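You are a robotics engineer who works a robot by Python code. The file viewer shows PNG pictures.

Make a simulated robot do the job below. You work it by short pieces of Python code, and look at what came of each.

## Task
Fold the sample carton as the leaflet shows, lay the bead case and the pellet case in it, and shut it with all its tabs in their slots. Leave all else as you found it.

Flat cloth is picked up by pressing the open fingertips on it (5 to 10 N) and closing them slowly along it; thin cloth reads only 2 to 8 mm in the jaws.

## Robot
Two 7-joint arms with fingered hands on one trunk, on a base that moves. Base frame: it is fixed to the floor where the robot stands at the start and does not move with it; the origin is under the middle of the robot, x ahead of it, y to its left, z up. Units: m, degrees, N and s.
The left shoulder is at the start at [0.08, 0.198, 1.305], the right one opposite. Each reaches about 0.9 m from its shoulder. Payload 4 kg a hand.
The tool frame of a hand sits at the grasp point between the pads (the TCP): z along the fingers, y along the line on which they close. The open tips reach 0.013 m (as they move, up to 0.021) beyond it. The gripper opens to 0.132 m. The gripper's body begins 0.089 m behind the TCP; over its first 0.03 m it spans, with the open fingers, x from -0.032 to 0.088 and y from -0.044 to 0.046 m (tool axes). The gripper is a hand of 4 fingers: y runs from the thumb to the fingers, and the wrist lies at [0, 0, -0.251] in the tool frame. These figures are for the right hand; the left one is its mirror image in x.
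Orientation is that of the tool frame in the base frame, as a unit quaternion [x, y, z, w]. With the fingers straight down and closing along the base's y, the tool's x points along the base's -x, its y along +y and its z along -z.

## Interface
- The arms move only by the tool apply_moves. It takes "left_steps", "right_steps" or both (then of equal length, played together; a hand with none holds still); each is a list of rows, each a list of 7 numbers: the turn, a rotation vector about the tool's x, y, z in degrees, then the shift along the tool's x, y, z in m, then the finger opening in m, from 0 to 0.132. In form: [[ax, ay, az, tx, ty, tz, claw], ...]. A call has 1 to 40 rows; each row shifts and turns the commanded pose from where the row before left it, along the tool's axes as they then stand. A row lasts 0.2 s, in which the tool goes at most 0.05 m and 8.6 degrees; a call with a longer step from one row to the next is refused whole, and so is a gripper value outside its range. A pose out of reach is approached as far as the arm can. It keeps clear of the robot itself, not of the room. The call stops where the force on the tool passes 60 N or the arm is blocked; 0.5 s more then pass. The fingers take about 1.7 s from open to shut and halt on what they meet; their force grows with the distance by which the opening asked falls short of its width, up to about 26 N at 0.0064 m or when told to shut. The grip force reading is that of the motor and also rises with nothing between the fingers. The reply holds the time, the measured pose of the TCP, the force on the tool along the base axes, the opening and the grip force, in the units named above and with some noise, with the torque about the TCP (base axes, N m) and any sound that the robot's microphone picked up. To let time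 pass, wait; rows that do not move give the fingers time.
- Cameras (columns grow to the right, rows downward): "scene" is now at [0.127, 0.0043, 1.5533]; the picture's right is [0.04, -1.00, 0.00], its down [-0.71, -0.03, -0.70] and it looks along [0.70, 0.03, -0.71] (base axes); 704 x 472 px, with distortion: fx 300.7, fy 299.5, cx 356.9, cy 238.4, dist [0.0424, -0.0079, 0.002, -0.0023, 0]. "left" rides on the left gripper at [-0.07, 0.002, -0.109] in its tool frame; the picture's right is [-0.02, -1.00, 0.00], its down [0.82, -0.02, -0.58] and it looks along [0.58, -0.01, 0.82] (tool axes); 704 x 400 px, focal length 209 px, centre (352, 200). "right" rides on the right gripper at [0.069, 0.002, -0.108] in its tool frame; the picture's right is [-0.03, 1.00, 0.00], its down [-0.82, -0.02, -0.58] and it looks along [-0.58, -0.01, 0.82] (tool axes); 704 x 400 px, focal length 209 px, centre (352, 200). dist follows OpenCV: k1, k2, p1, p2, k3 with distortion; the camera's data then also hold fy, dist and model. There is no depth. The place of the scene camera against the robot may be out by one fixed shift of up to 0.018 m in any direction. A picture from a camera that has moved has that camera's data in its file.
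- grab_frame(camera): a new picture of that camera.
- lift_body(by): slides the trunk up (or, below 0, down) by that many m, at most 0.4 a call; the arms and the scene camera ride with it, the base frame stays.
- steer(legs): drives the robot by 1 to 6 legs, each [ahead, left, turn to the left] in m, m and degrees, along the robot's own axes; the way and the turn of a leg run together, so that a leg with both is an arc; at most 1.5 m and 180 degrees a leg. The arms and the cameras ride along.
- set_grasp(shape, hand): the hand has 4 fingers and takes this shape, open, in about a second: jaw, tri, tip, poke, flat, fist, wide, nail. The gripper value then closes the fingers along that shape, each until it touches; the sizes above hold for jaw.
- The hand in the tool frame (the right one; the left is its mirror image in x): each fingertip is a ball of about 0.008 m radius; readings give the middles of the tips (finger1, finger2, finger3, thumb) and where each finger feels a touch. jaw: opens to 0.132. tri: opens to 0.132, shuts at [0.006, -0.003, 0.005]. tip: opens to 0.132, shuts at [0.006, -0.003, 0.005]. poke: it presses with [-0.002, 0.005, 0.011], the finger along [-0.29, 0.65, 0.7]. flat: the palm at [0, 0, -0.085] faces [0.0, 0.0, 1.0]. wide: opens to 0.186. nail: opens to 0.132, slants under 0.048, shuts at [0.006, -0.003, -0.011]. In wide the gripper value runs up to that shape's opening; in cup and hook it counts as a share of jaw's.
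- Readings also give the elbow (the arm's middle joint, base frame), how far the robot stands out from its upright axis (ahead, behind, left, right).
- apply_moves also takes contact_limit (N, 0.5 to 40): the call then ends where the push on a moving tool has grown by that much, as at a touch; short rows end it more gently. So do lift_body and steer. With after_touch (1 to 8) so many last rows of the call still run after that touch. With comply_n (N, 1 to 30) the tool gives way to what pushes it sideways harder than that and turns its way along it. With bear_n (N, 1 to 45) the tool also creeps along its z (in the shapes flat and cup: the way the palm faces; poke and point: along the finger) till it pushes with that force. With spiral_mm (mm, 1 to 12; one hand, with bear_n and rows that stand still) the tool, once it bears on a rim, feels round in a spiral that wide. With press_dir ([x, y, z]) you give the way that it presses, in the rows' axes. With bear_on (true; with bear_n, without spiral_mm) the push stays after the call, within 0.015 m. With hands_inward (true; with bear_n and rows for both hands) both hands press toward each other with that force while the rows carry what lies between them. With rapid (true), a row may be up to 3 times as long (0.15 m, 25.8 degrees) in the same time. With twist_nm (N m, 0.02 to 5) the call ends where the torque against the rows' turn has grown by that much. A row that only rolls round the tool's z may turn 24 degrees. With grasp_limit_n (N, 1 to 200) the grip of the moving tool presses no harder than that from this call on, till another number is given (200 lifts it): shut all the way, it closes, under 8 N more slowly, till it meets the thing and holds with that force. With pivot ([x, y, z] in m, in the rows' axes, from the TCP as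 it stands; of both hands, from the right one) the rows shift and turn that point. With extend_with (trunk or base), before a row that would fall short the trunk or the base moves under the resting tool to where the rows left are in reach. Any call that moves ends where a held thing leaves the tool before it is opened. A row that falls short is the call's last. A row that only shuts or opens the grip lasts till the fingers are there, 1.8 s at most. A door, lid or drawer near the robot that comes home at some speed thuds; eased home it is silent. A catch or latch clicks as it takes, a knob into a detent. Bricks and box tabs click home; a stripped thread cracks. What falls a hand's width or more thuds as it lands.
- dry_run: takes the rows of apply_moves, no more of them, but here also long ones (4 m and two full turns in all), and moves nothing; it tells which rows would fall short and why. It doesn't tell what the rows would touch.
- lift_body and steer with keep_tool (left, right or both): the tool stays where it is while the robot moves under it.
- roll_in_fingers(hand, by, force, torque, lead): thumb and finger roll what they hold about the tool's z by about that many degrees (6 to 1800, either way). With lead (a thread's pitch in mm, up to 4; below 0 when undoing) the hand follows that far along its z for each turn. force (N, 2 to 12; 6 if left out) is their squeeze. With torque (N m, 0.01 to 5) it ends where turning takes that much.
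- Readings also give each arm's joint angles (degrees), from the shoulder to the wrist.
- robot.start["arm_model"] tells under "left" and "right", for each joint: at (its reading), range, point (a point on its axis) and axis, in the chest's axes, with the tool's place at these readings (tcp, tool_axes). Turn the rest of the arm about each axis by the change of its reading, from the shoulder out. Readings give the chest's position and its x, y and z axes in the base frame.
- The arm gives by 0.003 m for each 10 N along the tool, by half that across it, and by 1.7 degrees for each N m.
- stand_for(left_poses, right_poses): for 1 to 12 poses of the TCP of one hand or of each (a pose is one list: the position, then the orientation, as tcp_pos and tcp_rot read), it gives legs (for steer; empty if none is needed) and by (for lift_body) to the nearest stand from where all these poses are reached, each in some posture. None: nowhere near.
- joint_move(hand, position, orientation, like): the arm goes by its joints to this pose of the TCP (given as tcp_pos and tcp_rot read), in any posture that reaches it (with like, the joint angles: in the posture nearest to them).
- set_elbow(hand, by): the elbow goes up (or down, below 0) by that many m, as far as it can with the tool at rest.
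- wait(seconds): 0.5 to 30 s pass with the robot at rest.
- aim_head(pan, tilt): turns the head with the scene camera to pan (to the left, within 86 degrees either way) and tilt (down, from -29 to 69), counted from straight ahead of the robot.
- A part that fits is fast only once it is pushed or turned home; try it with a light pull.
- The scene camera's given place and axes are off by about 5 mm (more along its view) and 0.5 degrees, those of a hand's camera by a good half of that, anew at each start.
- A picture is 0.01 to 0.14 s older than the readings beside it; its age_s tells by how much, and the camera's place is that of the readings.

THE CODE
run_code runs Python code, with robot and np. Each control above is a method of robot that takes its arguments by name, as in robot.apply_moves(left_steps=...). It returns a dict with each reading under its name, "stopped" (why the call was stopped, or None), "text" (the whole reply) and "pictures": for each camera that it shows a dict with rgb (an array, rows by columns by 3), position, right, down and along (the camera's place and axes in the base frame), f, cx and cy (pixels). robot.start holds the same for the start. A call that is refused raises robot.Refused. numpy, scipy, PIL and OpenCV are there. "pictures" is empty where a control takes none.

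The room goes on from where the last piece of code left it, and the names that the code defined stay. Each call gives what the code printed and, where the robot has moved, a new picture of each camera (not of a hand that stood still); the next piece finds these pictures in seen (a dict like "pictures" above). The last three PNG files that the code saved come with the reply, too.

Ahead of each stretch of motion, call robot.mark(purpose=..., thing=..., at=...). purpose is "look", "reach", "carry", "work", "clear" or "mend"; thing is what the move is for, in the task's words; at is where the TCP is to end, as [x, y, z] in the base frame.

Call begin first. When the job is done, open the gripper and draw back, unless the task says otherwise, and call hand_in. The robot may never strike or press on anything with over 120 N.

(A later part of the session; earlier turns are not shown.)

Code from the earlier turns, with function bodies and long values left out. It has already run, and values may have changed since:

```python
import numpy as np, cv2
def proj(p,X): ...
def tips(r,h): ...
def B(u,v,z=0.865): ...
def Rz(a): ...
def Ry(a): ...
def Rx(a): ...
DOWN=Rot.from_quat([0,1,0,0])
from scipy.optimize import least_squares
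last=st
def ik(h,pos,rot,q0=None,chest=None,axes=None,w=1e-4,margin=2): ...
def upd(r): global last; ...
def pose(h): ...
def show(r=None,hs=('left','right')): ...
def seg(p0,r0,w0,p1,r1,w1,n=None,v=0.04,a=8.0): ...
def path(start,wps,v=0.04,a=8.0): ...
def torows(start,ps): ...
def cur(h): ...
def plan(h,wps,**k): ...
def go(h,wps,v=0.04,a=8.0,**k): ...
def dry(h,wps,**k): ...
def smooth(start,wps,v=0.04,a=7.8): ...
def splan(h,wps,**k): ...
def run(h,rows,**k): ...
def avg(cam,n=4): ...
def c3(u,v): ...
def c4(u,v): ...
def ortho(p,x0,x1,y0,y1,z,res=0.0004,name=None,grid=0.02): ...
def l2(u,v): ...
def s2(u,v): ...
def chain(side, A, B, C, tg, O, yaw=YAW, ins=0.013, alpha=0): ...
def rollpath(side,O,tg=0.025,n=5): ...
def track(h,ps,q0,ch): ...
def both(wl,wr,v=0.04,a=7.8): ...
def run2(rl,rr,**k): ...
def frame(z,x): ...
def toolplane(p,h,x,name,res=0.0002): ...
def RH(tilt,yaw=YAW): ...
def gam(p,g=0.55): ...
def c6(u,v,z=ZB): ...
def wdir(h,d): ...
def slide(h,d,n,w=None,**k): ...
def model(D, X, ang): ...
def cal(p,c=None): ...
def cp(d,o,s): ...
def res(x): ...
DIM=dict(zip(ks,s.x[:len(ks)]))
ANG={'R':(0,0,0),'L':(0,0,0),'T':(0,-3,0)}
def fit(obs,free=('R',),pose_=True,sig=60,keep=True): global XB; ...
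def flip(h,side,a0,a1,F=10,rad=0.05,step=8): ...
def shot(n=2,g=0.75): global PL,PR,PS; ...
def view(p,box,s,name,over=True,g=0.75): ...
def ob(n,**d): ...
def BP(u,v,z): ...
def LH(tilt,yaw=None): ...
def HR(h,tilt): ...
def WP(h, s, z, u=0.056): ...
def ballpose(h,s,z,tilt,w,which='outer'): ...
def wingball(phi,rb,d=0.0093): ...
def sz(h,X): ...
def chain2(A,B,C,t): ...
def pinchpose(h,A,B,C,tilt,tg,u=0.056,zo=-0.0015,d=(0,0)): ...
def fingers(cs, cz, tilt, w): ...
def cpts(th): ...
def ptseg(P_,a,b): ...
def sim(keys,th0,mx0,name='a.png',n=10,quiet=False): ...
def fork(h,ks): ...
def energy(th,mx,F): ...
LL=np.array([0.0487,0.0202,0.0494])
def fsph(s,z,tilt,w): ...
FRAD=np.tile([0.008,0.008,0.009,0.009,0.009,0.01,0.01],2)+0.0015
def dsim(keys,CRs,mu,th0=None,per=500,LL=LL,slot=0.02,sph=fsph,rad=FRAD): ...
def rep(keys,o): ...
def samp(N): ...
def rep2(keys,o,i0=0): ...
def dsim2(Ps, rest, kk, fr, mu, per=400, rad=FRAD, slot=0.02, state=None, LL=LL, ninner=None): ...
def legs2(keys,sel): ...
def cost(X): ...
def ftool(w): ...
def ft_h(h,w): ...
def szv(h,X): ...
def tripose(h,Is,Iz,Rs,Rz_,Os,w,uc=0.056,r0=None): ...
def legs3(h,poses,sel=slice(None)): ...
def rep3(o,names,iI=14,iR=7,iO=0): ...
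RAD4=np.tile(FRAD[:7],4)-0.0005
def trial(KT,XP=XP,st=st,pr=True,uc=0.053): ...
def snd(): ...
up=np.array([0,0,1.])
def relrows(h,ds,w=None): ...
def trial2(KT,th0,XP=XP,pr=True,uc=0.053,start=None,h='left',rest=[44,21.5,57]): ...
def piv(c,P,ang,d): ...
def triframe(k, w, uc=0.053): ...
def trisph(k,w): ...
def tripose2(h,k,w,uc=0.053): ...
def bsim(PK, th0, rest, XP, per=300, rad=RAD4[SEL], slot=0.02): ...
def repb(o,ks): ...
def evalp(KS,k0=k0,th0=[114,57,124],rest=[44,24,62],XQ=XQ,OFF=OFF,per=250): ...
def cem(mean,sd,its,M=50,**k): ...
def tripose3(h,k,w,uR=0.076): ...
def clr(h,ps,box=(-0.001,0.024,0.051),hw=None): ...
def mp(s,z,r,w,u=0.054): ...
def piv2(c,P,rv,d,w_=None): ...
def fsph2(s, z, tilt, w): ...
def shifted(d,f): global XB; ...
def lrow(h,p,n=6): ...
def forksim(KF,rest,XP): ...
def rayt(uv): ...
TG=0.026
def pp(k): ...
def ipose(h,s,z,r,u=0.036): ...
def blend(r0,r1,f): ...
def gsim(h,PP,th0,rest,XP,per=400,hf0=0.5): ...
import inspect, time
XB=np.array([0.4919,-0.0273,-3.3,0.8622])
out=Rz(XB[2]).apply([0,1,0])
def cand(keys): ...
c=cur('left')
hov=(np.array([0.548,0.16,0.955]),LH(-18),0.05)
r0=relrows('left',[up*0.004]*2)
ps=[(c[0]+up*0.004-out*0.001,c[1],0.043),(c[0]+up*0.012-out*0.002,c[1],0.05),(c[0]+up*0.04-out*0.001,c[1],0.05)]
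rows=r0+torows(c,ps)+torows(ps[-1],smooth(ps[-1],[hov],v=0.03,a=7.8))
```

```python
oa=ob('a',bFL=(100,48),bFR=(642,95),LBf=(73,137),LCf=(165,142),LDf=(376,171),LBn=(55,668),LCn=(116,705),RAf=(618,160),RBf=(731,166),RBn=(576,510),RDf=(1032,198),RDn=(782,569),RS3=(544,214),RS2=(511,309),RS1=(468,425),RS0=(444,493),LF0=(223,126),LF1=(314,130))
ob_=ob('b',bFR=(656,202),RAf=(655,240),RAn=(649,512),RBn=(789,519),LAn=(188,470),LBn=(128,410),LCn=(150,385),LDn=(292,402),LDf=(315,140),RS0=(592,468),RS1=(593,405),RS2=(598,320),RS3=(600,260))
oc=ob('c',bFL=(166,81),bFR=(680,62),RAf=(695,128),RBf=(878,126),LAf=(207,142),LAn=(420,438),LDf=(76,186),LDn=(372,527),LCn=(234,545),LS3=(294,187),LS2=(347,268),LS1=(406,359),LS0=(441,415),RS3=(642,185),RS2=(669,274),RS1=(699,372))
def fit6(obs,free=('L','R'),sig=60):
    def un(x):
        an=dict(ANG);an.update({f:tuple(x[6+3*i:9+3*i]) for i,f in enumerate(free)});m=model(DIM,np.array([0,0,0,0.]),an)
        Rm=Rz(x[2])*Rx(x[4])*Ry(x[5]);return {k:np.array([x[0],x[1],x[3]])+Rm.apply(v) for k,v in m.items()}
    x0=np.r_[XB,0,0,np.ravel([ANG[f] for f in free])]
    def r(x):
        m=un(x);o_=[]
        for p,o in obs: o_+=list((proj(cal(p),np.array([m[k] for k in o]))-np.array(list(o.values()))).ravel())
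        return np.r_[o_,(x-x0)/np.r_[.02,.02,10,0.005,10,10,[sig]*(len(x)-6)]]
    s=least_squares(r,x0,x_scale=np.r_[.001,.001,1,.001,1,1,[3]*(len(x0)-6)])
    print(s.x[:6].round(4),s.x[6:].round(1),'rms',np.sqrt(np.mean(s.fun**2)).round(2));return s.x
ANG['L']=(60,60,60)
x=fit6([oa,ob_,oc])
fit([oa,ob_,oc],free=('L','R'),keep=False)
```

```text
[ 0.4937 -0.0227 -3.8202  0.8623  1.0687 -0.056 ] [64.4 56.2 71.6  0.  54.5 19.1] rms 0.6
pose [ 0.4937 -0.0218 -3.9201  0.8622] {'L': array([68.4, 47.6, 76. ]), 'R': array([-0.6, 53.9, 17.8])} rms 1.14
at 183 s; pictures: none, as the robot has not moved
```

```python
XB=np.array([0.4937,-0.0225,-3.85,0.8622]);ANG['L']=(65,55,72);ANG['R']=(0,54.5,19)
out=Rz(XB[2]).apply([0,1,0]);U=Rz(XB[2]).apply([1,0,0])
print(RAD4[:7],LL)
def gp(h,Is,Iz,tilt,pitch,twist,w_,uI=0.03):
    sg=1 if h=='left' else -1
    base=DOWN if h=='left' else Rz(180)*DOWN
    r=Rz(XB[2])*Rx(sg*tilt)*Ry(-pitch)*Rz(-sg*twist)*base
    return (WP(h,Is,Iz,uI)-r.apply(ft_h(h,w_)[14]),r,w_)
def balls(h,p): return szv(h,p[0]+p[1].apply(ft_h(h,p[2])[[14,7,0,21]]))
for k in [(0.029,0.024,11,26,48,0.047,0.015),(0.029,0.024,14,24,50,0.045,0.015),(0.029,0.025,16,22,50,0.044,0.015)]:
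    print(k);print((balls('left',gp('left',*k))*1e3).round(1))
print((balls('right',gp('right',*k))*1e3).round(1))
```

```text
[0.009 0.009 0.01  0.01  0.01  0.011 0.011] [0.0487 0.0202 0.0494]
(0.029, 0.024, 11, 26, 48, 0.047, 0.015)
[[29.  24.  15. ]
 [19.8 57.5 78.7]
 [-8.5 52.2 57.1]
 [57.3 29.3 36.7]]
(0.029, 0.024, 14, 24, 50, 0.045, 0.015)
[[29.  24.  15. ]
 [24.6 54.4 78.8]
 [-4.4 51.9 57.7]
 [58.  26.5 36.1]]
(0.029, 0.025, 16, 22, 50, 0.044, 0.015)
[[29.  25.  15. ]
 [25.6 52.9 79.1]
 [-3.3 52.2 57.6]
 [57.9 25.7 36.5]]
[[29.  25.  15. ]
 [25.6 52.9 79.1]
 [-3.3 52.2 57.6]
 [57.9 25.7 36.5]]
at 183 s; pictures: none, as the robot has not moved
```

```python
rng=np.random.default_rng(3)
def mkXP(n): return np.c_[rng.uniform(.015,.05,n),rng.uniform(.04,.13,n),rng.uniform(.025,.08,n),rng.uniform(0,.015,n),rng.uniform(.01,.05,n),rng.uniform(.015,.06,n),rng.uniform(.3,.6,n)]
XW=mkXP(16)
def simk(h,K,rest,XQ=None,per=300,th0=None):
    XQ=XW if XQ is None else XQ
    PP=[gp(h,*k) for k in K]
    return gsim(h,PP,rest if th0 is None else th0,rest,XQ,per=per,hf0=0.0)
K=[(0.006,0.074,-18,0,0,0.036,0.036),
   (0.020,0.062,-18,0,0,0.036,0.036),
   (0.036,0.052,-14,0,0,0.036,0.036),
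   (0.043,0.038,-4,4,0,0.036,0.034),
   (0.041,0.028,10,22,12,0.038,0.025),
   (0.039,0.028,9,30,35,0.043,0.018),
   (0.036,0.026,11,28,48,0.047,0.015),
   (0.032,0.024,11,26,48,0.047,0.015),
   (0.029,0.022,11,26,48,0.047,0.015)]
o=simk('left',K,[65,55,72])
```

```text
[20, 62, -29, 46, -29, 46] A  66.. 69 B  56.. 58 C  72.. 75 t  25.. 27 tip  39.. 41  45.. 47 FI   0..  1 FR   0..  0 FO   0..  0 oth   0..  1
[36, 52, -14, 39, -14, 39] A  82.. 86 B  56.. 62 C  72.. 80 t  22.. 27 tip  48.. 51  27.. 32 FI   0..  1 FR   0..  0 FO   0..  0 oth   0..  1
[43, 38, -9, 37, -9, 34] A  90.. 95 B  57.. 71 C  72.. 87 t  23.. 33 tip  46.. 50  11.. 19 FI   1..  2 FR   0..  0 FO   0..  0 oth   0..  0
[41, 28, -1, 53, -10, 41] A  98.. 98 B  62.. 83 C  73.. 97 t  23.. 30 tip  37.. 41   1..  7 FI   2..  3 FR   0..  2 FO   0..  0 oth   0..  0
[39, 28, 17, 64, -6, 52] A  92.. 95 B  62.. 85 C  73.. 98 t  26.. 32 tip  35.. 39   3..  9 FI   1..  2 FR   0..  0 FO   0..  2 oth   0..  0
[36, 26, 27, 62, -1, 56] A  94..100 B  65.. 87 C  76..106 t  24.. 29 tip  27.. 34   0..  5 FI   1..  4 FR   0..  2 FO   0..  4 oth   0..  0
[32, 24, 23, 57, -5, 52] A  92.. 95 B  82.. 90 C  79.. 95 t  25.. 26 tip  23.. 29  -1..  0 FI   1..  7 FR   0..  7 FO   0..  6 oth   0..  0
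[29, 22, 20, 55, -8, 50] A  89.. 91 B  91.. 94 C  80.. 87 t  26.. 27 tip  22.. 25  -2.. -1 FI   4..  7 FR   5.. 10 FO   0..  8 oth   0..  0
at 183 s; pictures: none, as the robot has not moved
```

```python
def gk(I,R_,O,uI=0.018):
    def r(x):
        b=balls('left',gp('left',I[0],I[1],*x,uI));return np.r_[b[1,:2]-R_,b[2,:2]-O]*1e3
    s=least_squares(r,[10,25,40,0.045],x_scale=[1,1,1,.001]);return (*I,*[round(float(v),4) for v in s.x],uI)
k6=gk((0.036,0.026),(0.013,0.064),(-0.008,0.050),0.022)
k7=gk((0.0295,0.025),(0.016,0.0615),(-0.0085,0.052))
k8=gk((0.0295,0.021),(0.016,0.0570),(-0.0085,0.048))
print(k6,k7,k8)
K=[(0.006,0.074,-18,0,0,0.036,0.036),
   (0.020,0.062,-18,0,0,0.036,0.036),
   (0.036,0.052,-14,0,0,0.036,0.036),
   (0.043,0.038,-4,4,0,0.036,0.034),
   (0.041,0.029,7,22,10,0.038,0.026),k6,k7,k8]
o=simk('left',K,[65,55,72])
c=cur('left');PP=[gp('left',*k) for k in K]
print(balls('left',c).round(3))
rows=torows(c,smooth(c,PP,v=0.012,a=5));print(len(rows));print(robot.dry_run(left_steps=rows[:40])['text'][:500])
```

```text
(0.036, 0.026, 10.3946, 34.3725, 30.2381, 0.0391, 0.022) (0.0295, 0.025, 14.1142, 31.6834, 36.5597, 0.0381, 0.018) (0.0295, 0.021, 14.5074, 30.9194, 36.6004, 0.0382, 0.018)
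[20, 62, -29, 46, -29, 46] A  66.. 69 B  56.. 58 C  72.. 75 t  25.. 27 tip  39.. 41  45.. 47 FI   0..  1 FR   0..  0 FO   0..  0 oth   0..  1
[36, 52, -14, 39, -14, 39] A  82.. 86 B  56.. 62 C  72.. 80 t  22.. 27 tip  48.. 51  27.. 32 FI   0..  1 FR   0..  0 FO   0..  0 oth   0..  1
[43, 38, -9, 37, -9, 34] A  90.. 95 B  57.. 71 C  72.. 87 t  23.. 33 tip  46.. 50  11.. 19 FI   1..  2 FR   0..  0 FO   0..  0 oth   0..  0
[41, 29, -4, 51, -11, 39] A  96.. 96 B  62.. 82 C  73.. 95 t  25.. 31 tip  38.. 42   3..  9 FI   2..  2 FR   0..  2 FO   0..  0 oth   0..  0
[36, 26, 13, 64, -8, 50] A  91.. 91 B  64.. 89 C  75..100 t  26.. 34 tip  32.. 35   1..  9 FI   2..  2 FR   0..  0 FO   0..  2 oth   0..  0
[29, 25, 16, 62, -9, 52] A  89.. 93 B  69.. 89 C  85..110 t  25.. 30 tip  21.. 25   0..  6 FI   2..  4 FR   0..  2 FO   0..  3 oth   0..  0
[29, 21, 16, 57, -8, 48] A  90.. 93 B  81.. 90 C  86.. 99 t  28.. 29 tip  20.. 24  -1..  1 FI   0..  5 FR   2..  6 FO   0..  3 oth   0..  0
[[ 0.003  0.099  0.024]
 [-0.06   0.077  0.059]
 [-0.059  0.078  0.023]
 [ 0.003  0.098  0.06 ]]
20
every row is in reach
left fingertips at the last pose, as now bent (base frame): [[0.577, 0.118, 0.921], [0.553, 0.144, 0.913], [0.517, 0.1, 0.88], [0.54, 0.073, 0.889]]
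at 183 s; pictures: scene
```

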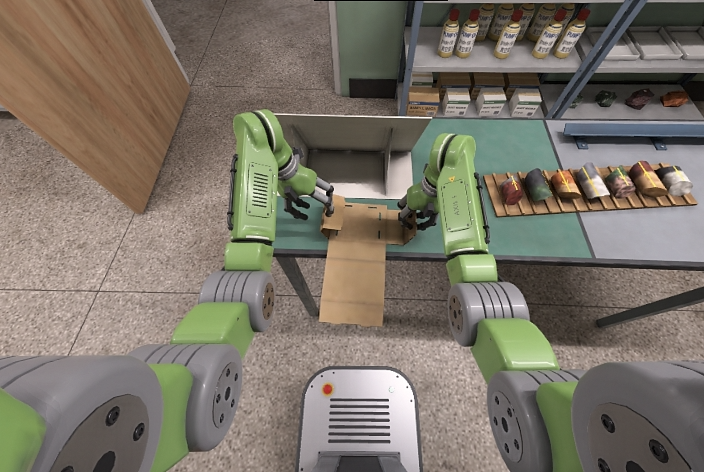

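```python
c=cur('left');rows=torows(c,smooth(c,PP[:5],v=0.009,a=5));print(len(rows))
robot.mark(purpose='mend',thing='sample carton: fold the left wall again',at=[float(x) for x in PP[4][0]])
run('left',rows);show();snd()
print(szv('left',tips(last,'left')).round(4))
ANG['L']=(96,72,84)
shot(3);view(PR,(0,40,240,250),4.5,'a.png',True);view(PL,(230,40,470,280),4,'b.png',True)
```

```text
15
t 186.6 stopped None base [0.004, 0.0471, -0.0] chest [0.0068, 0.0454, 1.3982]
left pos [0.548, 0.1125, 0.9069] x [-0.9   0.27 -0.35] z [ 0.38  0.09 -0.92] F [-1.0, 0.4, 1.6] w 0.0372 gf 0.0 q [-22.7, 0.5, 19.5, 86.5, 133.2, 105.8, -117.3]
right pos [0.5424, -0.0899, 0.9036] x [ 1.   -0.07 -0.02] z [-0.01  0.16 -0.99] F [0.9, 0.0, 5.5] w 0.0149 gf 23.6 q [-2.5, 4.4, 37.0, 59.7, 145.1, 125.8, -125.9]
left_touch: [[-0.0182, 0.0206, 0.0066], -, [0.021, -0.0221, 0.0081], -]
right_touch: [[0.0177, 0.0023, 0.0], [-0.0172, 0.0027, 0.0], [-0.0187, -0.0011, 0.0011], [0.0184, -0.0023, 0.0021]]
left joints allow a turn about the tool's z of: [50.0, -290.0]
stops so far: 1
[]
[[-0.0042  0.052   0.0674]
 [-0.0103  0.0399  0.0344]
 [ 0.0432  0.0284  0.0264]
 [ 0.0493  0.0415  0.0601]]
at 187 s; pictures: scene, left, a.png, b.png
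```

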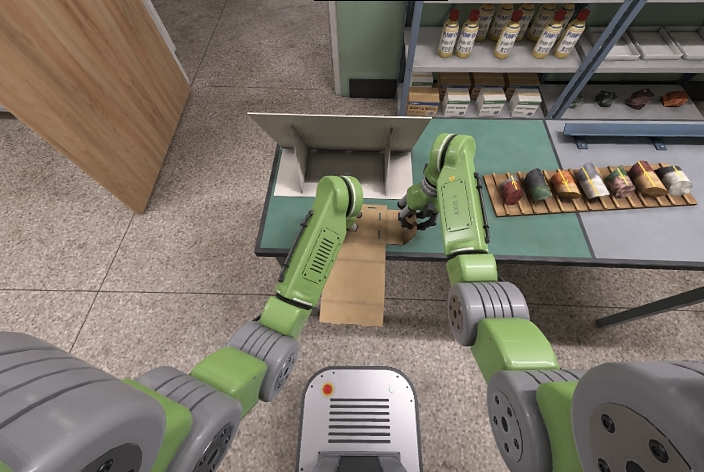

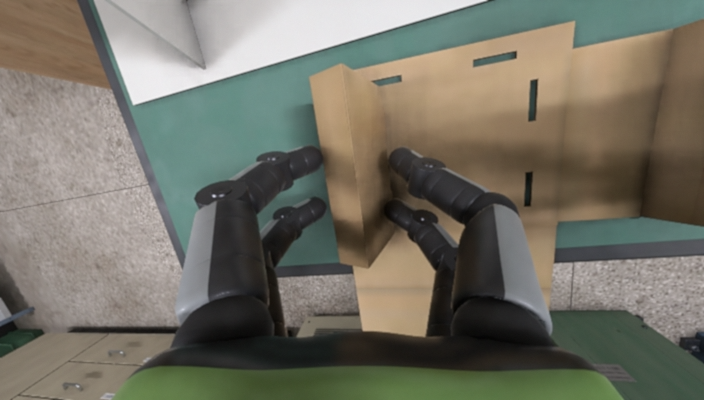

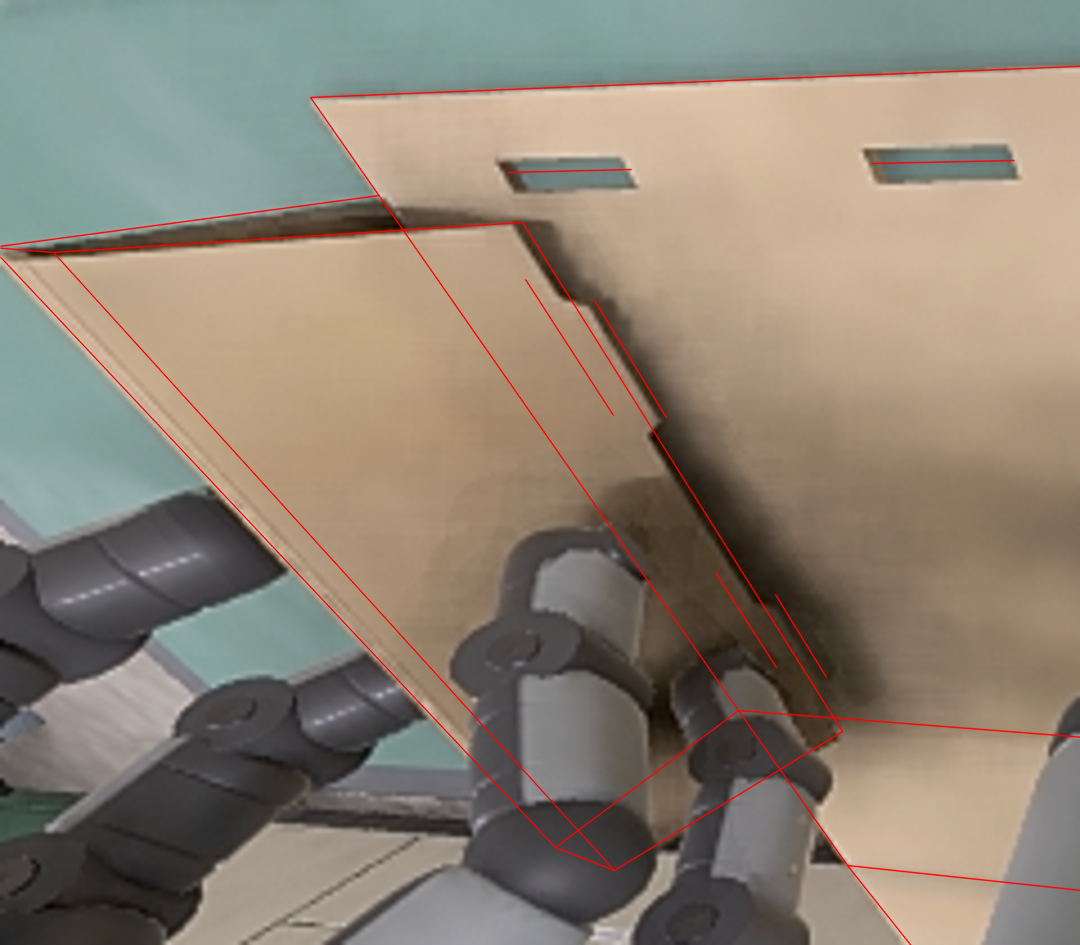

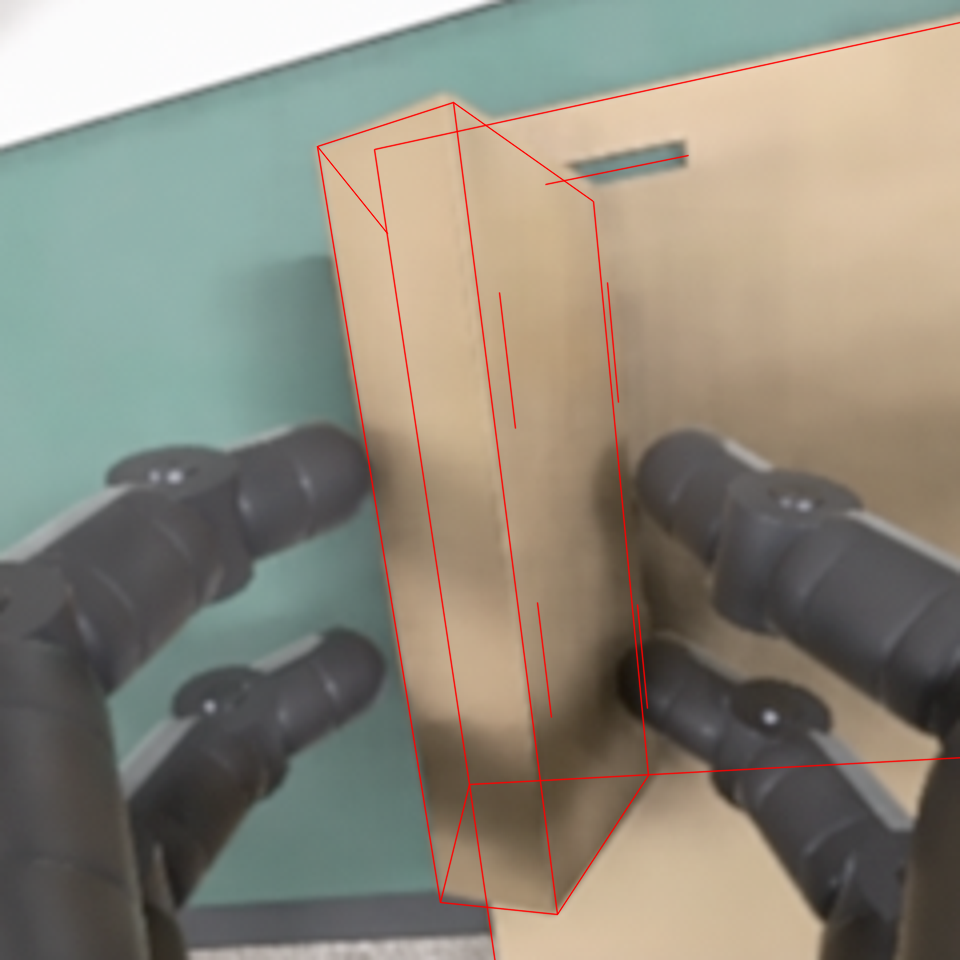

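```python
c=PP[4];rows=torows(c,smooth(c,PP[5:7],v=0.004,a=4));print(len(rows))
robot.mark(purpose='work',thing='sample carton: left inner wall over its slots',at=[float(x) for x in PP[6][0]])
run('left',rows);show();snd()
print(szv('left',tips(last,'left')).round(4))
ANG['L']=(91,76,100)
shot(3);view(PR,(0,50,220,250),5,'a.png',False);view(PL,(250,70,430,280),5,'b.png',False)
```

```text
9
t 188.8 stopped None base [0.004, 0.0471, -0.0] chest [0.0068, 0.0449, 1.3982]
left pos [0.5455, 0.1072, 0.9108] x [-0.64  0.72 -0.27] z [ 0.54  0.17 -0.83] F [1.2, -1.3, 1.7] w 0.0378 gf 0.1 q [-29.0, -5.1, 20.0, 89.1, 126.5, 95.4, -134.8]
right pos [0.5424, -0.0901, 0.9035] x [ 1.   -0.07 -0.02] z [-0.01  0.16 -0.99] F [-0.2, 0.4, 5.2] w 0.0149 gf 23.5 q [-2.6, 4.4, 37.0, 59.7, 145.1, 125.8, -125.9]
left_touch: [[-0.0144, 0.026, 0.0144], -, [0.0228, -0.023, 0.0071], -]
right_touch: [[0.0171, 0.0025, 0.0009], [-0.0177, 0.002, -0.0006], [-0.0181, -0.0009, 0.002], [0.0193, -0.0022, 0.0017]]
left joints allow a turn about the tool's z of: [40.0, -310.0]
stops so far: 1
[]
[[ 0.0164  0.0625  0.0726]
 [-0.0066  0.054   0.0464]
 [ 0.0307  0.0272  0.0203]
 [ 0.0557  0.0361  0.0451]]
at 189 s; pictures: scene, left, a.png, b.png
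```

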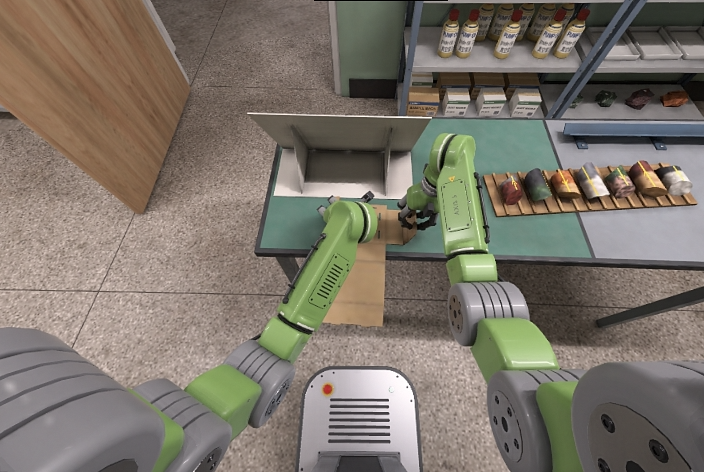

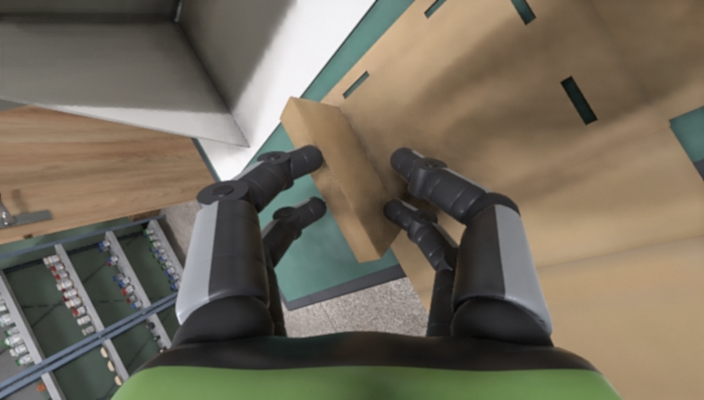

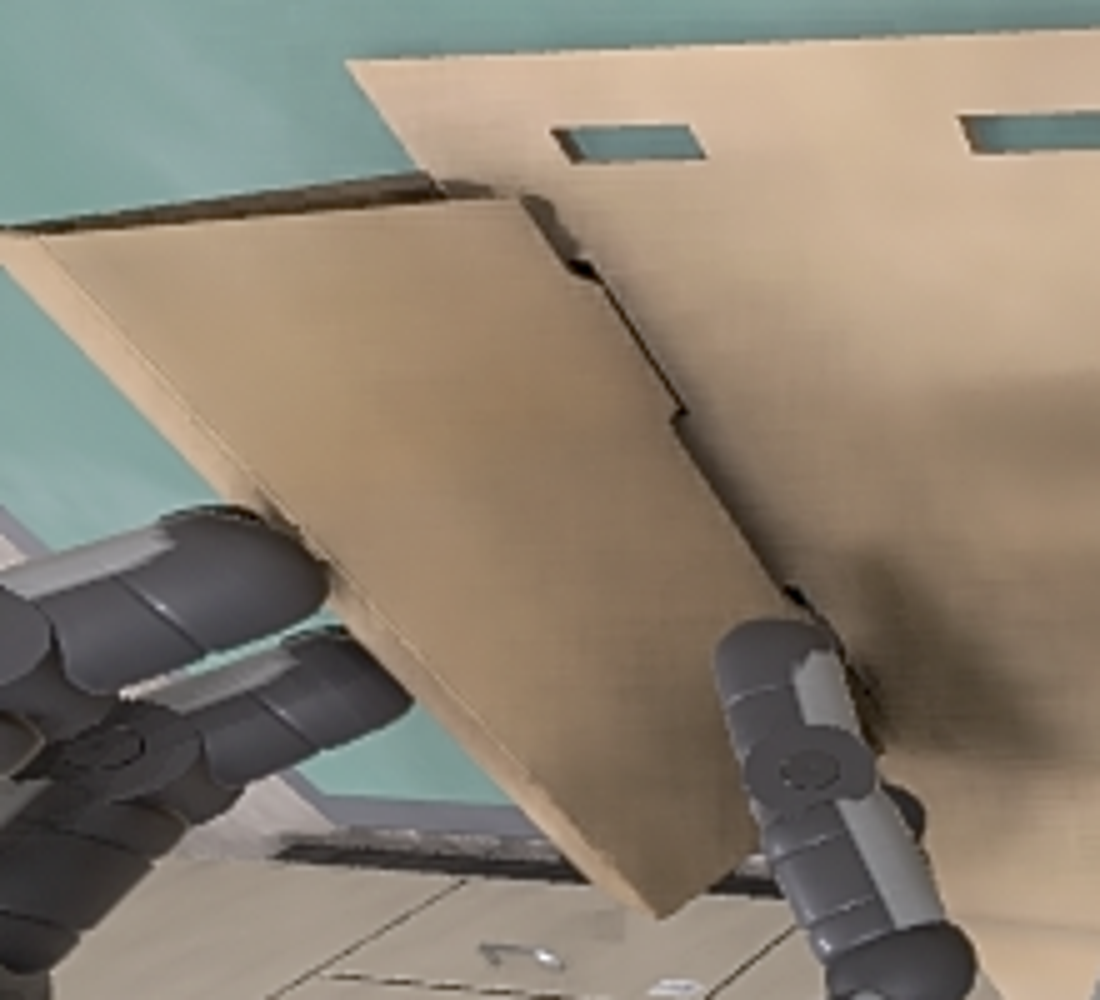

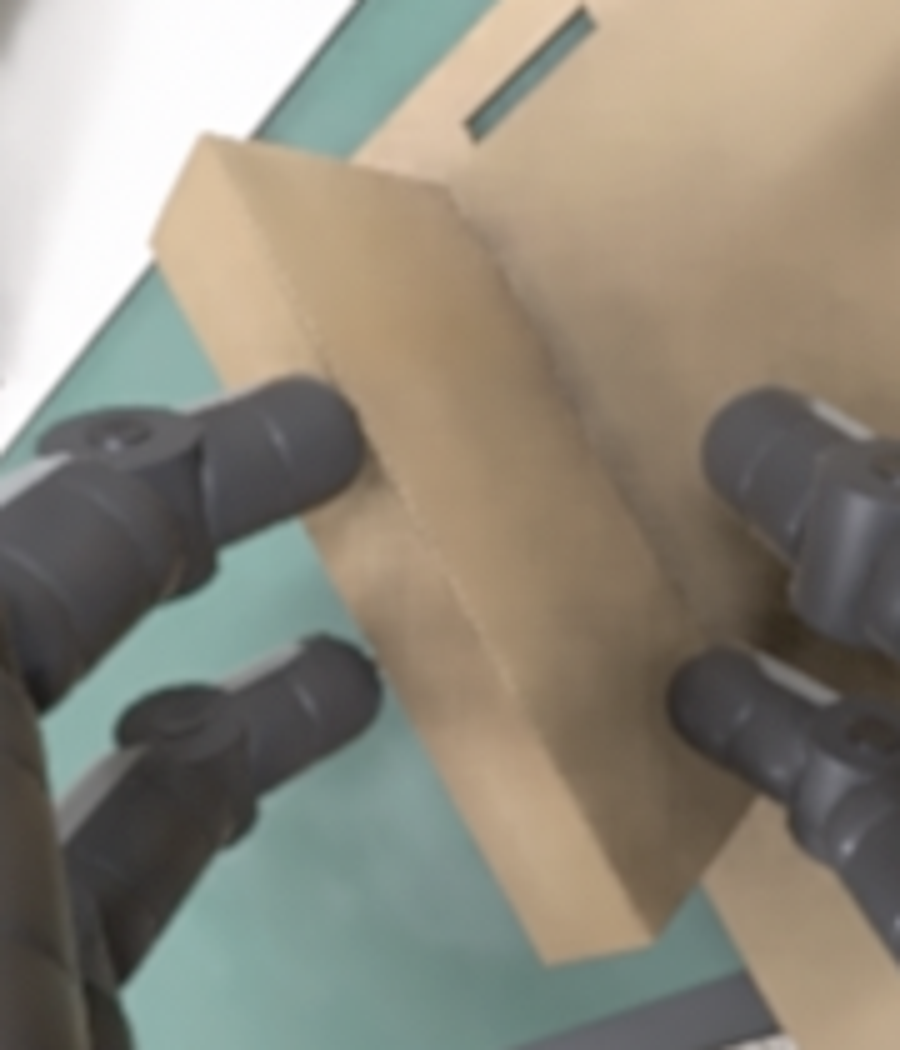

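```python
oa=ob('a',bFL=(346,62),LCf=(38,238),LDf=(518,198),LCn=(660,917),LAf=(427,172),LF0=(561,145),LF1=(697,142),RF1=(968,134))
ob_=ob('b',LBf=(151,245),LCf=(205,132),LDf=(449,188),LBn=(547,966),LCn=(655,941))
X,an=fit([oa,ob_],free=('L',),keep=False)
print(cpts(an['L']).round(4))
X,an=fit([oa],free=('L',),keep=False)
print(cpts(an['L']).round(4))
```

```text
pose [ 0.4935 -0.0226 -3.6264  0.8622] {'L': array([90.7, 79.3, 95.6])} rms 0.84
[[0.     0.    ]
 [0.0006 0.0487]
 [0.0205 0.0522]
 [0.0243 0.003 ]]
pose [ 0.4934 -0.0225 -3.6871  0.8622] {'L': array([89.8, 80.3, 94.4])} rms 0.37
[[ 0.      0.    ]
 [-0.0002  0.0487]
 [ 0.0197  0.0522]
 [ 0.0245  0.003 ]]
at 189 s; pictures: none, as the robot has not moved
```

```python
c=cur('left');T=tips(last,'left')
p1=piv2(c,T[0],U*3.0,-up*0.0005+out*0.0003)
p2=(p1[0]-up*0.007,p1[1],p1[2])
rows=lrow('left',p1,3)+torows(p1,smooth(p1,[p2],v=0.0015))
robot.mark(purpose='work',thing='sample carton: press the left tabs home',at=[float(x) for x in p2[0]])
run('left',rows);show();snd()
print(szv('left',tips(last,'left')).round(4))
shot(3);view(PR,(0,50,220,250),5,'a.png',False);view(PL,(250,70,430,280),5,'b.png',False)
```

```text
t 190.4 stopped None base [0.004, 0.0471, -0.0] chest [0.007, 0.0443, 1.4004]
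left pos [0.5435, 0.1085, 0.9066] x [-0.64  0.74 -0.23] z [ 0.55  0.22 -0.81] F [-1.9, -0.3, 9.4] w 0.0375 gf 0.1 q [-30.6, -4.4, 19.4, 87.3, 123.0, 95.4, -133.8]
right pos [0.5423, -0.0901, 0.9036] x [ 1.   -0.07 -0.02] z [-0.01  0.16 -0.99] F [2.5, 0.6, 3.9] w 0.0149 gf 23.4 q [-2.5, 4.5, 36.8, 59.6, 145.2, 125.7, -125.8]
left_touch: [[-0.0137, 0.0268, 0.0142], [0.0134, 0.0213, 0.0052], [0.0231, -0.0226, 0.0069], -]
right_touch: [[0.0186, 0.0023, -0.0004], [-0.0185, 0.0019, 0.0001], [-0.0185, -0.0012, 0.0018], [0.019, -0.0025, 0.0019]]
left joints allow a turn about the tool's z of: [40.0, -300.0]
heard: click, click
stops so far: 1
['heard: click, click']
[[ 0.0177  0.06    0.0691]
 [-0.0074  0.0517  0.0443]
 [ 0.0282  0.0225  0.0184]
 [ 0.0537  0.0301  0.0431]]
at 190 s; pictures: scene, left, a.png, b.png
```

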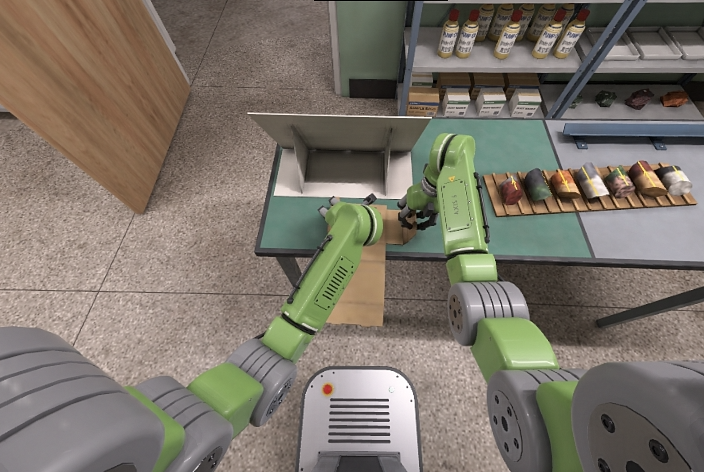

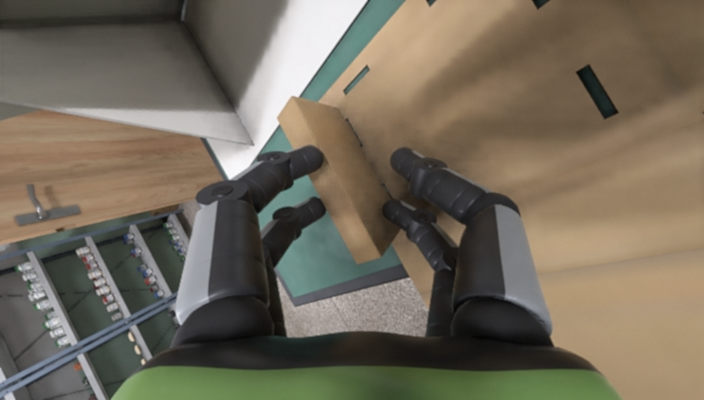

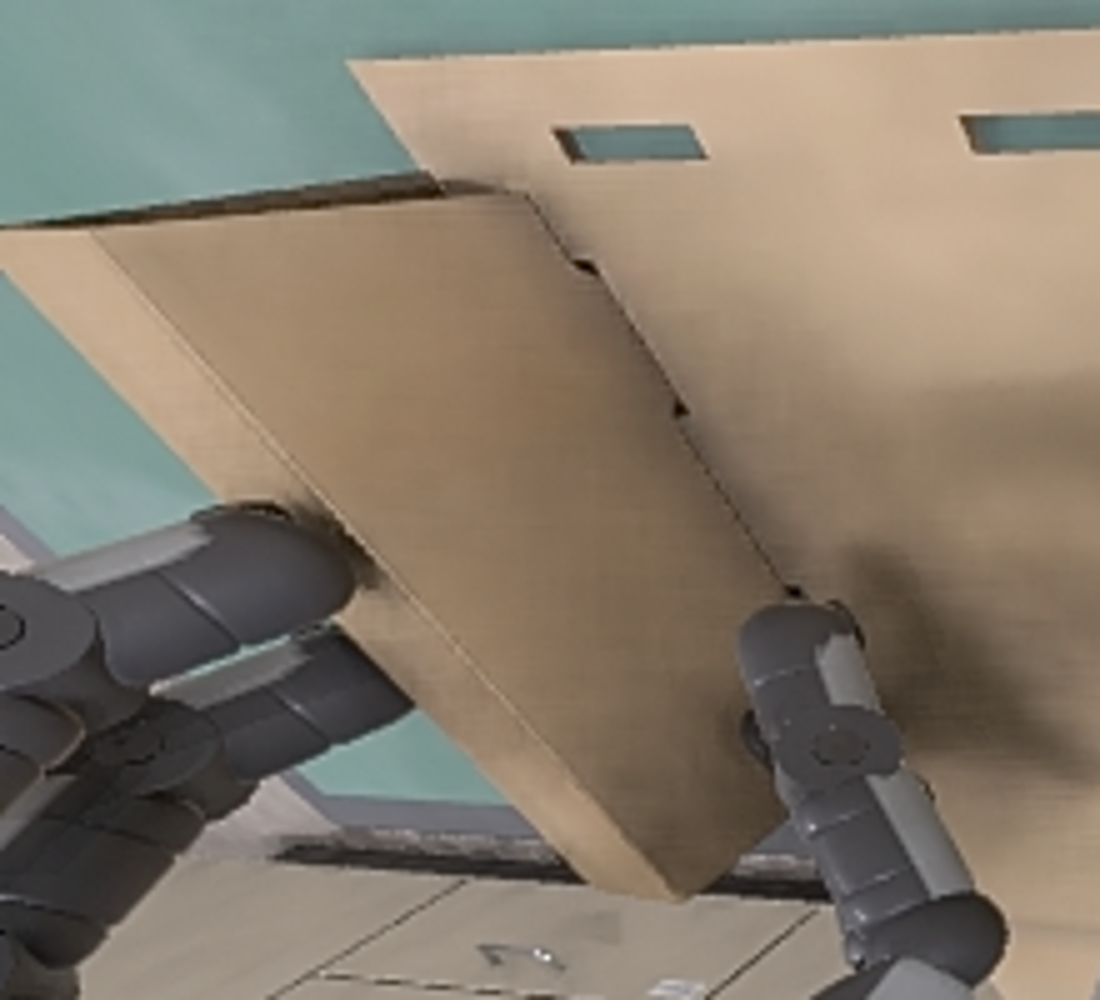

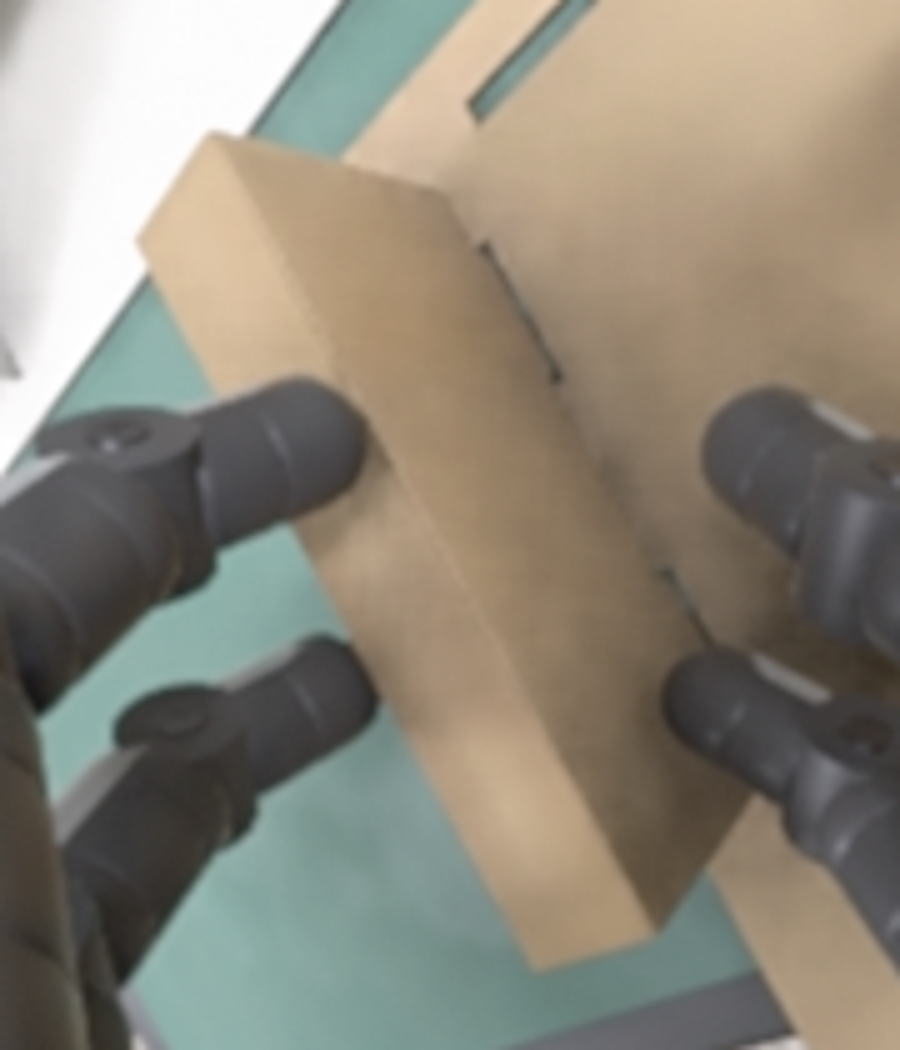

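```python
c=cur('left');T=tips(last,'left')
p1=piv2(c,T[0],-U*4.0,up*0.002)
p2=(p1[0]+up*0.007,p1[1],p1[2])
rows=lrow('left',p1,2)+torows(p1,smooth(p1,[p2],v=0.0024))
robot.mark(purpose='clear',thing='sample carton: left wall',at=[float(x) for x in p2[0]-up*0.004])
run('left',rows);show();snd()
print(szv('left',tips(last,'left')).round(4))
shot(3);view(PR,(0,50,220,250),5,'a.png',False);view(PL,(250,70,430,280),5,'b.png',False)
```

```text
t 191.9 stopped None base [0.004, 0.0471, -0.0] chest [0.0077, 0.0456, 1.3966]
left pos [0.5449, 0.1086, 0.9098] x [-0.64  0.72 -0.27] z [ 0.53  0.16 -0.83] F [-0.8, 0.8, 0.1] w 0.0369 gf 0.1 q [-28.6, -5.4, 20.3, 89.9, 126.9, 96.3, -135.7]
right pos [0.5423, -0.0899, 0.9036] x [ 1.   -0.07 -0.02] z [-0.01  0.16 -0.99] F [0.1, 0.5, 5.4] w 0.0149 gf 23.7 q [-2.6, 4.2, 37.4, 59.8, 144.7, 126.5, -126.3]
right_touch: [[0.0177, 0.0018, -0.0002], [-0.0184, 0.002, 0.0007], [-0.0176, -0.0009, 0.0009], [0.019, -0.0019, 0.0021]]
left joints allow a turn about the tool's z of: [40.0, -310.0]
stops so far: 1
[]
[[ 0.0177  0.0609  0.069 ]
 [-0.008   0.0527  0.0457]
 [ 0.0295  0.0263  0.0195]
 [ 0.0545  0.0353  0.0443]]
at 192 s; pictures: scene, left, a.png, b.png
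```

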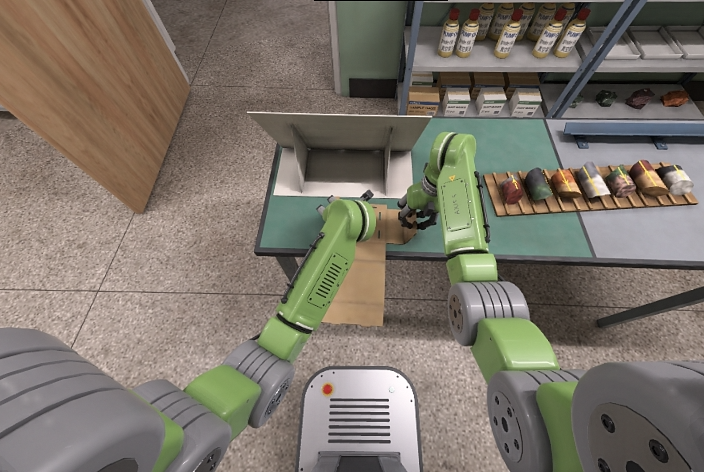

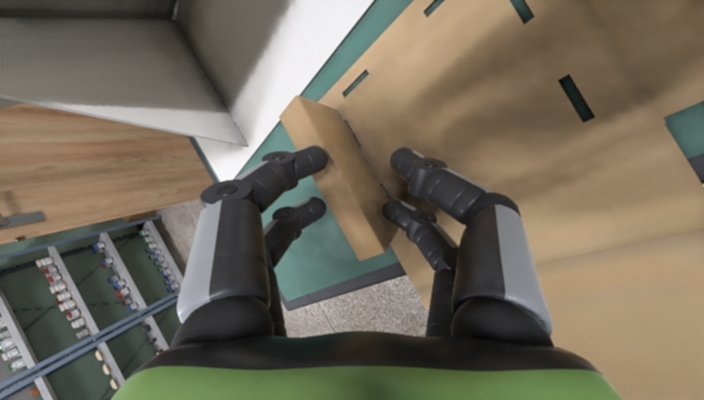

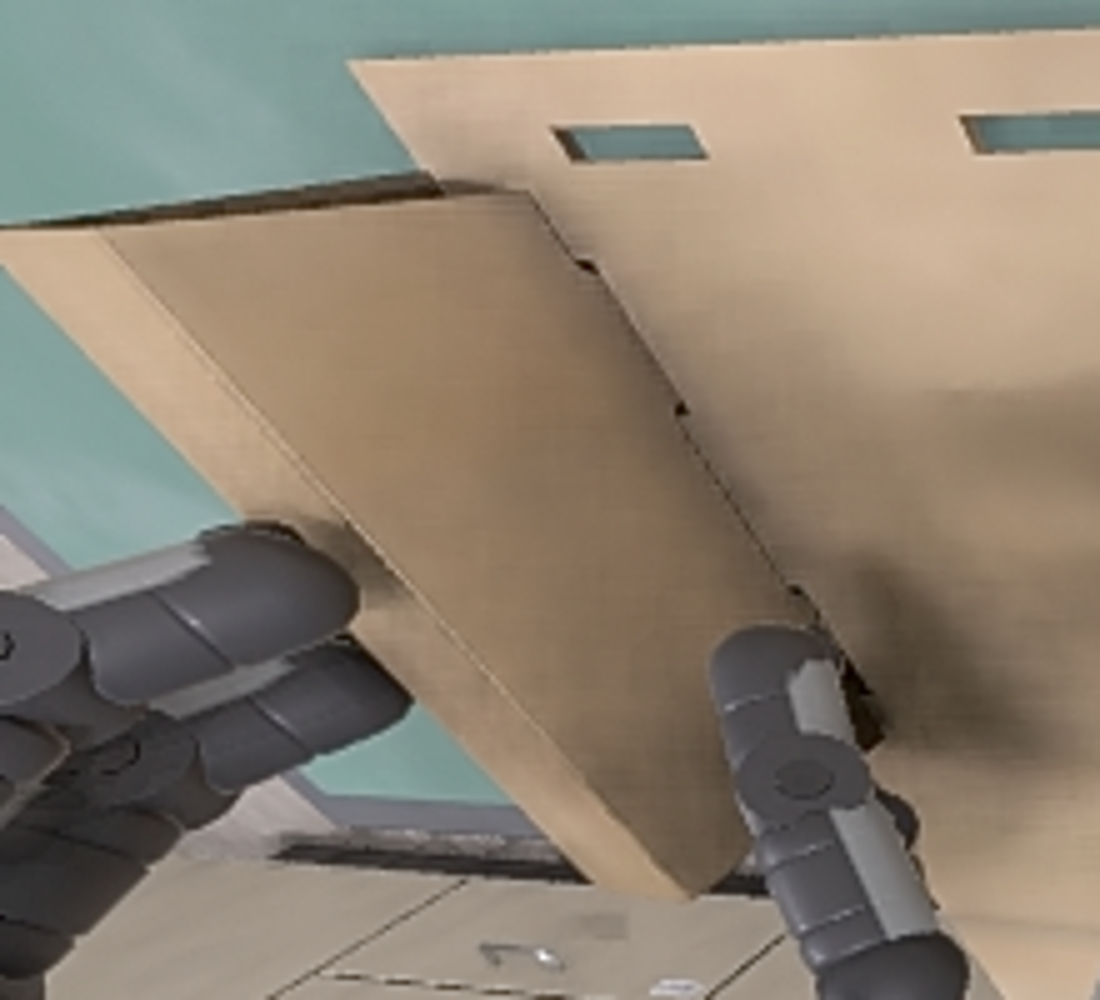

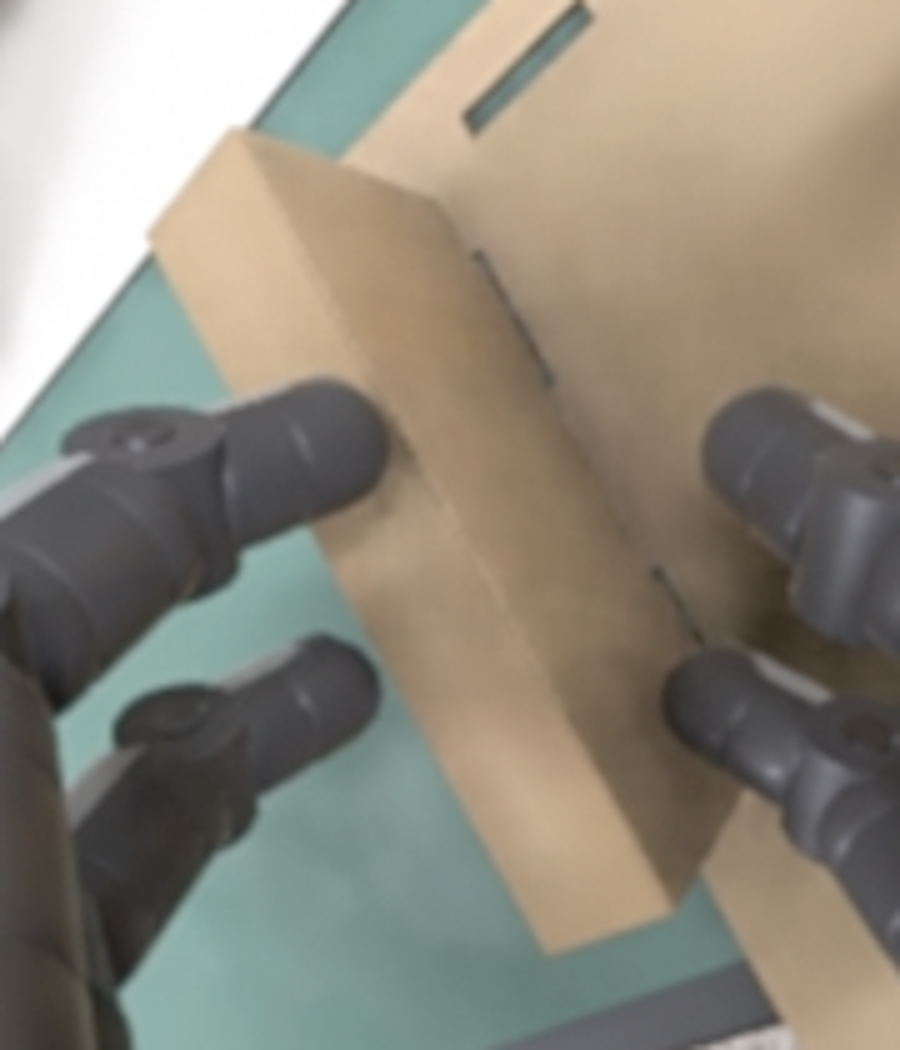

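```python
XB=np.array([0.4935,-0.0226,-3.7,0.8622]);out=Rz(XB[2]).apply([0,1,0]);U=Rz(XB[2]).apply([1,0,0])
cr=cur('right');Tr=tips(last,'right');print(szv('right',Tr).round(4), sz('right',cr[0]).round(4))
print(TG, sz('right',pp((0,54.5,19,-9))[0]).round(4))
def crease(a2,Cc):
    # rigid pinch: rotate about C, C moves on its circle round B
    a20,C0=54.5,19;Bp=np.array([-DIM['LA'],0.]);Cp=lambda a:Bp+DIM['LB']*np.array([-np.cos(np.radians(a)),np.sin(np.radians(a))])
    P0=WP('right',*Cp(a20),0.052);P1=WP('right',*Cp(a2),0.052)
    return piv2(cr,P0,-U*((a2+Cc)-(a20+C0)),P1-P0)
cl=cur('left')
for hy,ln in [(0.16,-18),(0.18,-18),(0.20,-18)]:
    hov=(np.array([0.548,hy,0.955]),LH(ln),0.055)
    rl=lrow('left',hov,8)
    for a2,Cc in [(40,85),(35,95),(40,100)]:
        ks=[crease(54.5+(a2-54.5)*min(1,2*f),19+(Cc-19)*f) for f in np.linspace(0,1,11)[1:]]
        rr=torows(cr,ks);z=lambda w_,n:[[0,0,0,0,0,0,w_]]*n
        t=robot.dry_run(left_steps=rl+z(0.055,10),right_steps=z(0,8)+rr)['text']
        print(hy,ln,a2,Cc,'tilt',round(-9+a2+Cc-73.5),t[:230].replace('\n',' | '))
```

```text
[[-0.0705  0.0396  0.0711]
 [-0.0703  0.0405  0.0349]
 [-0.059   0.043   0.0355]
 [-0.0576  0.0423  0.0711]] [-0.064   0.0421  0.053 ]
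0.026 [-0.068   0.0434  0.056 ]
0.16 -18 40 85 tilt 42 every row is in reach | left fingertips at the last pose, as now bent (base frame): [[0.566, 0.181, 0.944], [0.53, 0.185, 0.943], [0.527, 0.134, 0.96], [0.564, 0.131, 0.959]] | right fingertips at the last pose, as now bent (base fram
0.16 -18 35 95 tilt 48 right hand would fall short: row 18 (row 18: the arm would meet the other arm; short by 0.002 m and 4.0 degrees; the last pose is in reach with the trunk moved by -0.15 m; with extend_with the robot looks for a place from which th
0.16 -18 40 100 tilt 58 right hand would fall short: row 17, 18 (row 17: the arm would meet the other arm; short by 0.003 m and 6.0 degrees; the last pose is in reach with the trunk moved by -0.2 m; with extend_with the robot looks for a place from which
0.18 -18 40 85 tilt 42 every row is in reach | left fingertips at the last pose, as now bent (base frame): [[0.566, 0.201, 0.944], [0.53, 0.205, 0.943], [0.527, 0.154, 0.96], [0.564, 0.151, 0.959]] | right fingertips at the last pose, as now bent (base fram
0.18 -18 35 95 tilt 48 every row is in reach | left fingertips at the last pose, as now bent (base frame): [[0.566, 0.201, 0.944], [0.53, 0.205, 0.943], [0.527, 0.154, 0.96], [0.564, 0.151, 0.959]] | right fingertips at the last pose, as now bent (base fram
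0.18 -18 40 100 tilt 58 right hand would fall short: row 17, 18 (row 17: the arm would meet the other arm; short by 0.001 m and 3.0 degrees; the last pose is in reach with the trunk moved by -0.2 m; with extend_with the robot looks for a place from which
0.2 -18 40 85 tilt 42 every row is in reach | left fingertips at the last pose, as now bent (base frame): [[0.566, 0.221, 0.943], [0.53, 0.225, 0.943], [0.527, 0.174, 0.959], [0.564, 0.171, 0.959]] | right fingertips at the last pose, as now bent (base fra
0.2 -18 35 95 tilt 48 every row is in reach | left fingertips at the last pose, as now bent (base frame): [[0.566, 0.221, 0.943], [0.53, 0.225, 0.943], [0.527, 0.174, 0.959], [0.564, 0.171, 0.959]] | right fingertips at the last pose, as now bent (base fra
0.2 -18 40 100 tilt 58 right hand would fall short: row 18 (row 18: the arm is stretched; short by 0.004 m and 8.0 degrees; the last pose is in reach with the trunk moved by -0.2 m; with extend_with the robot looks for a place from which the rows are in
at 192 s; pictures: scene
```

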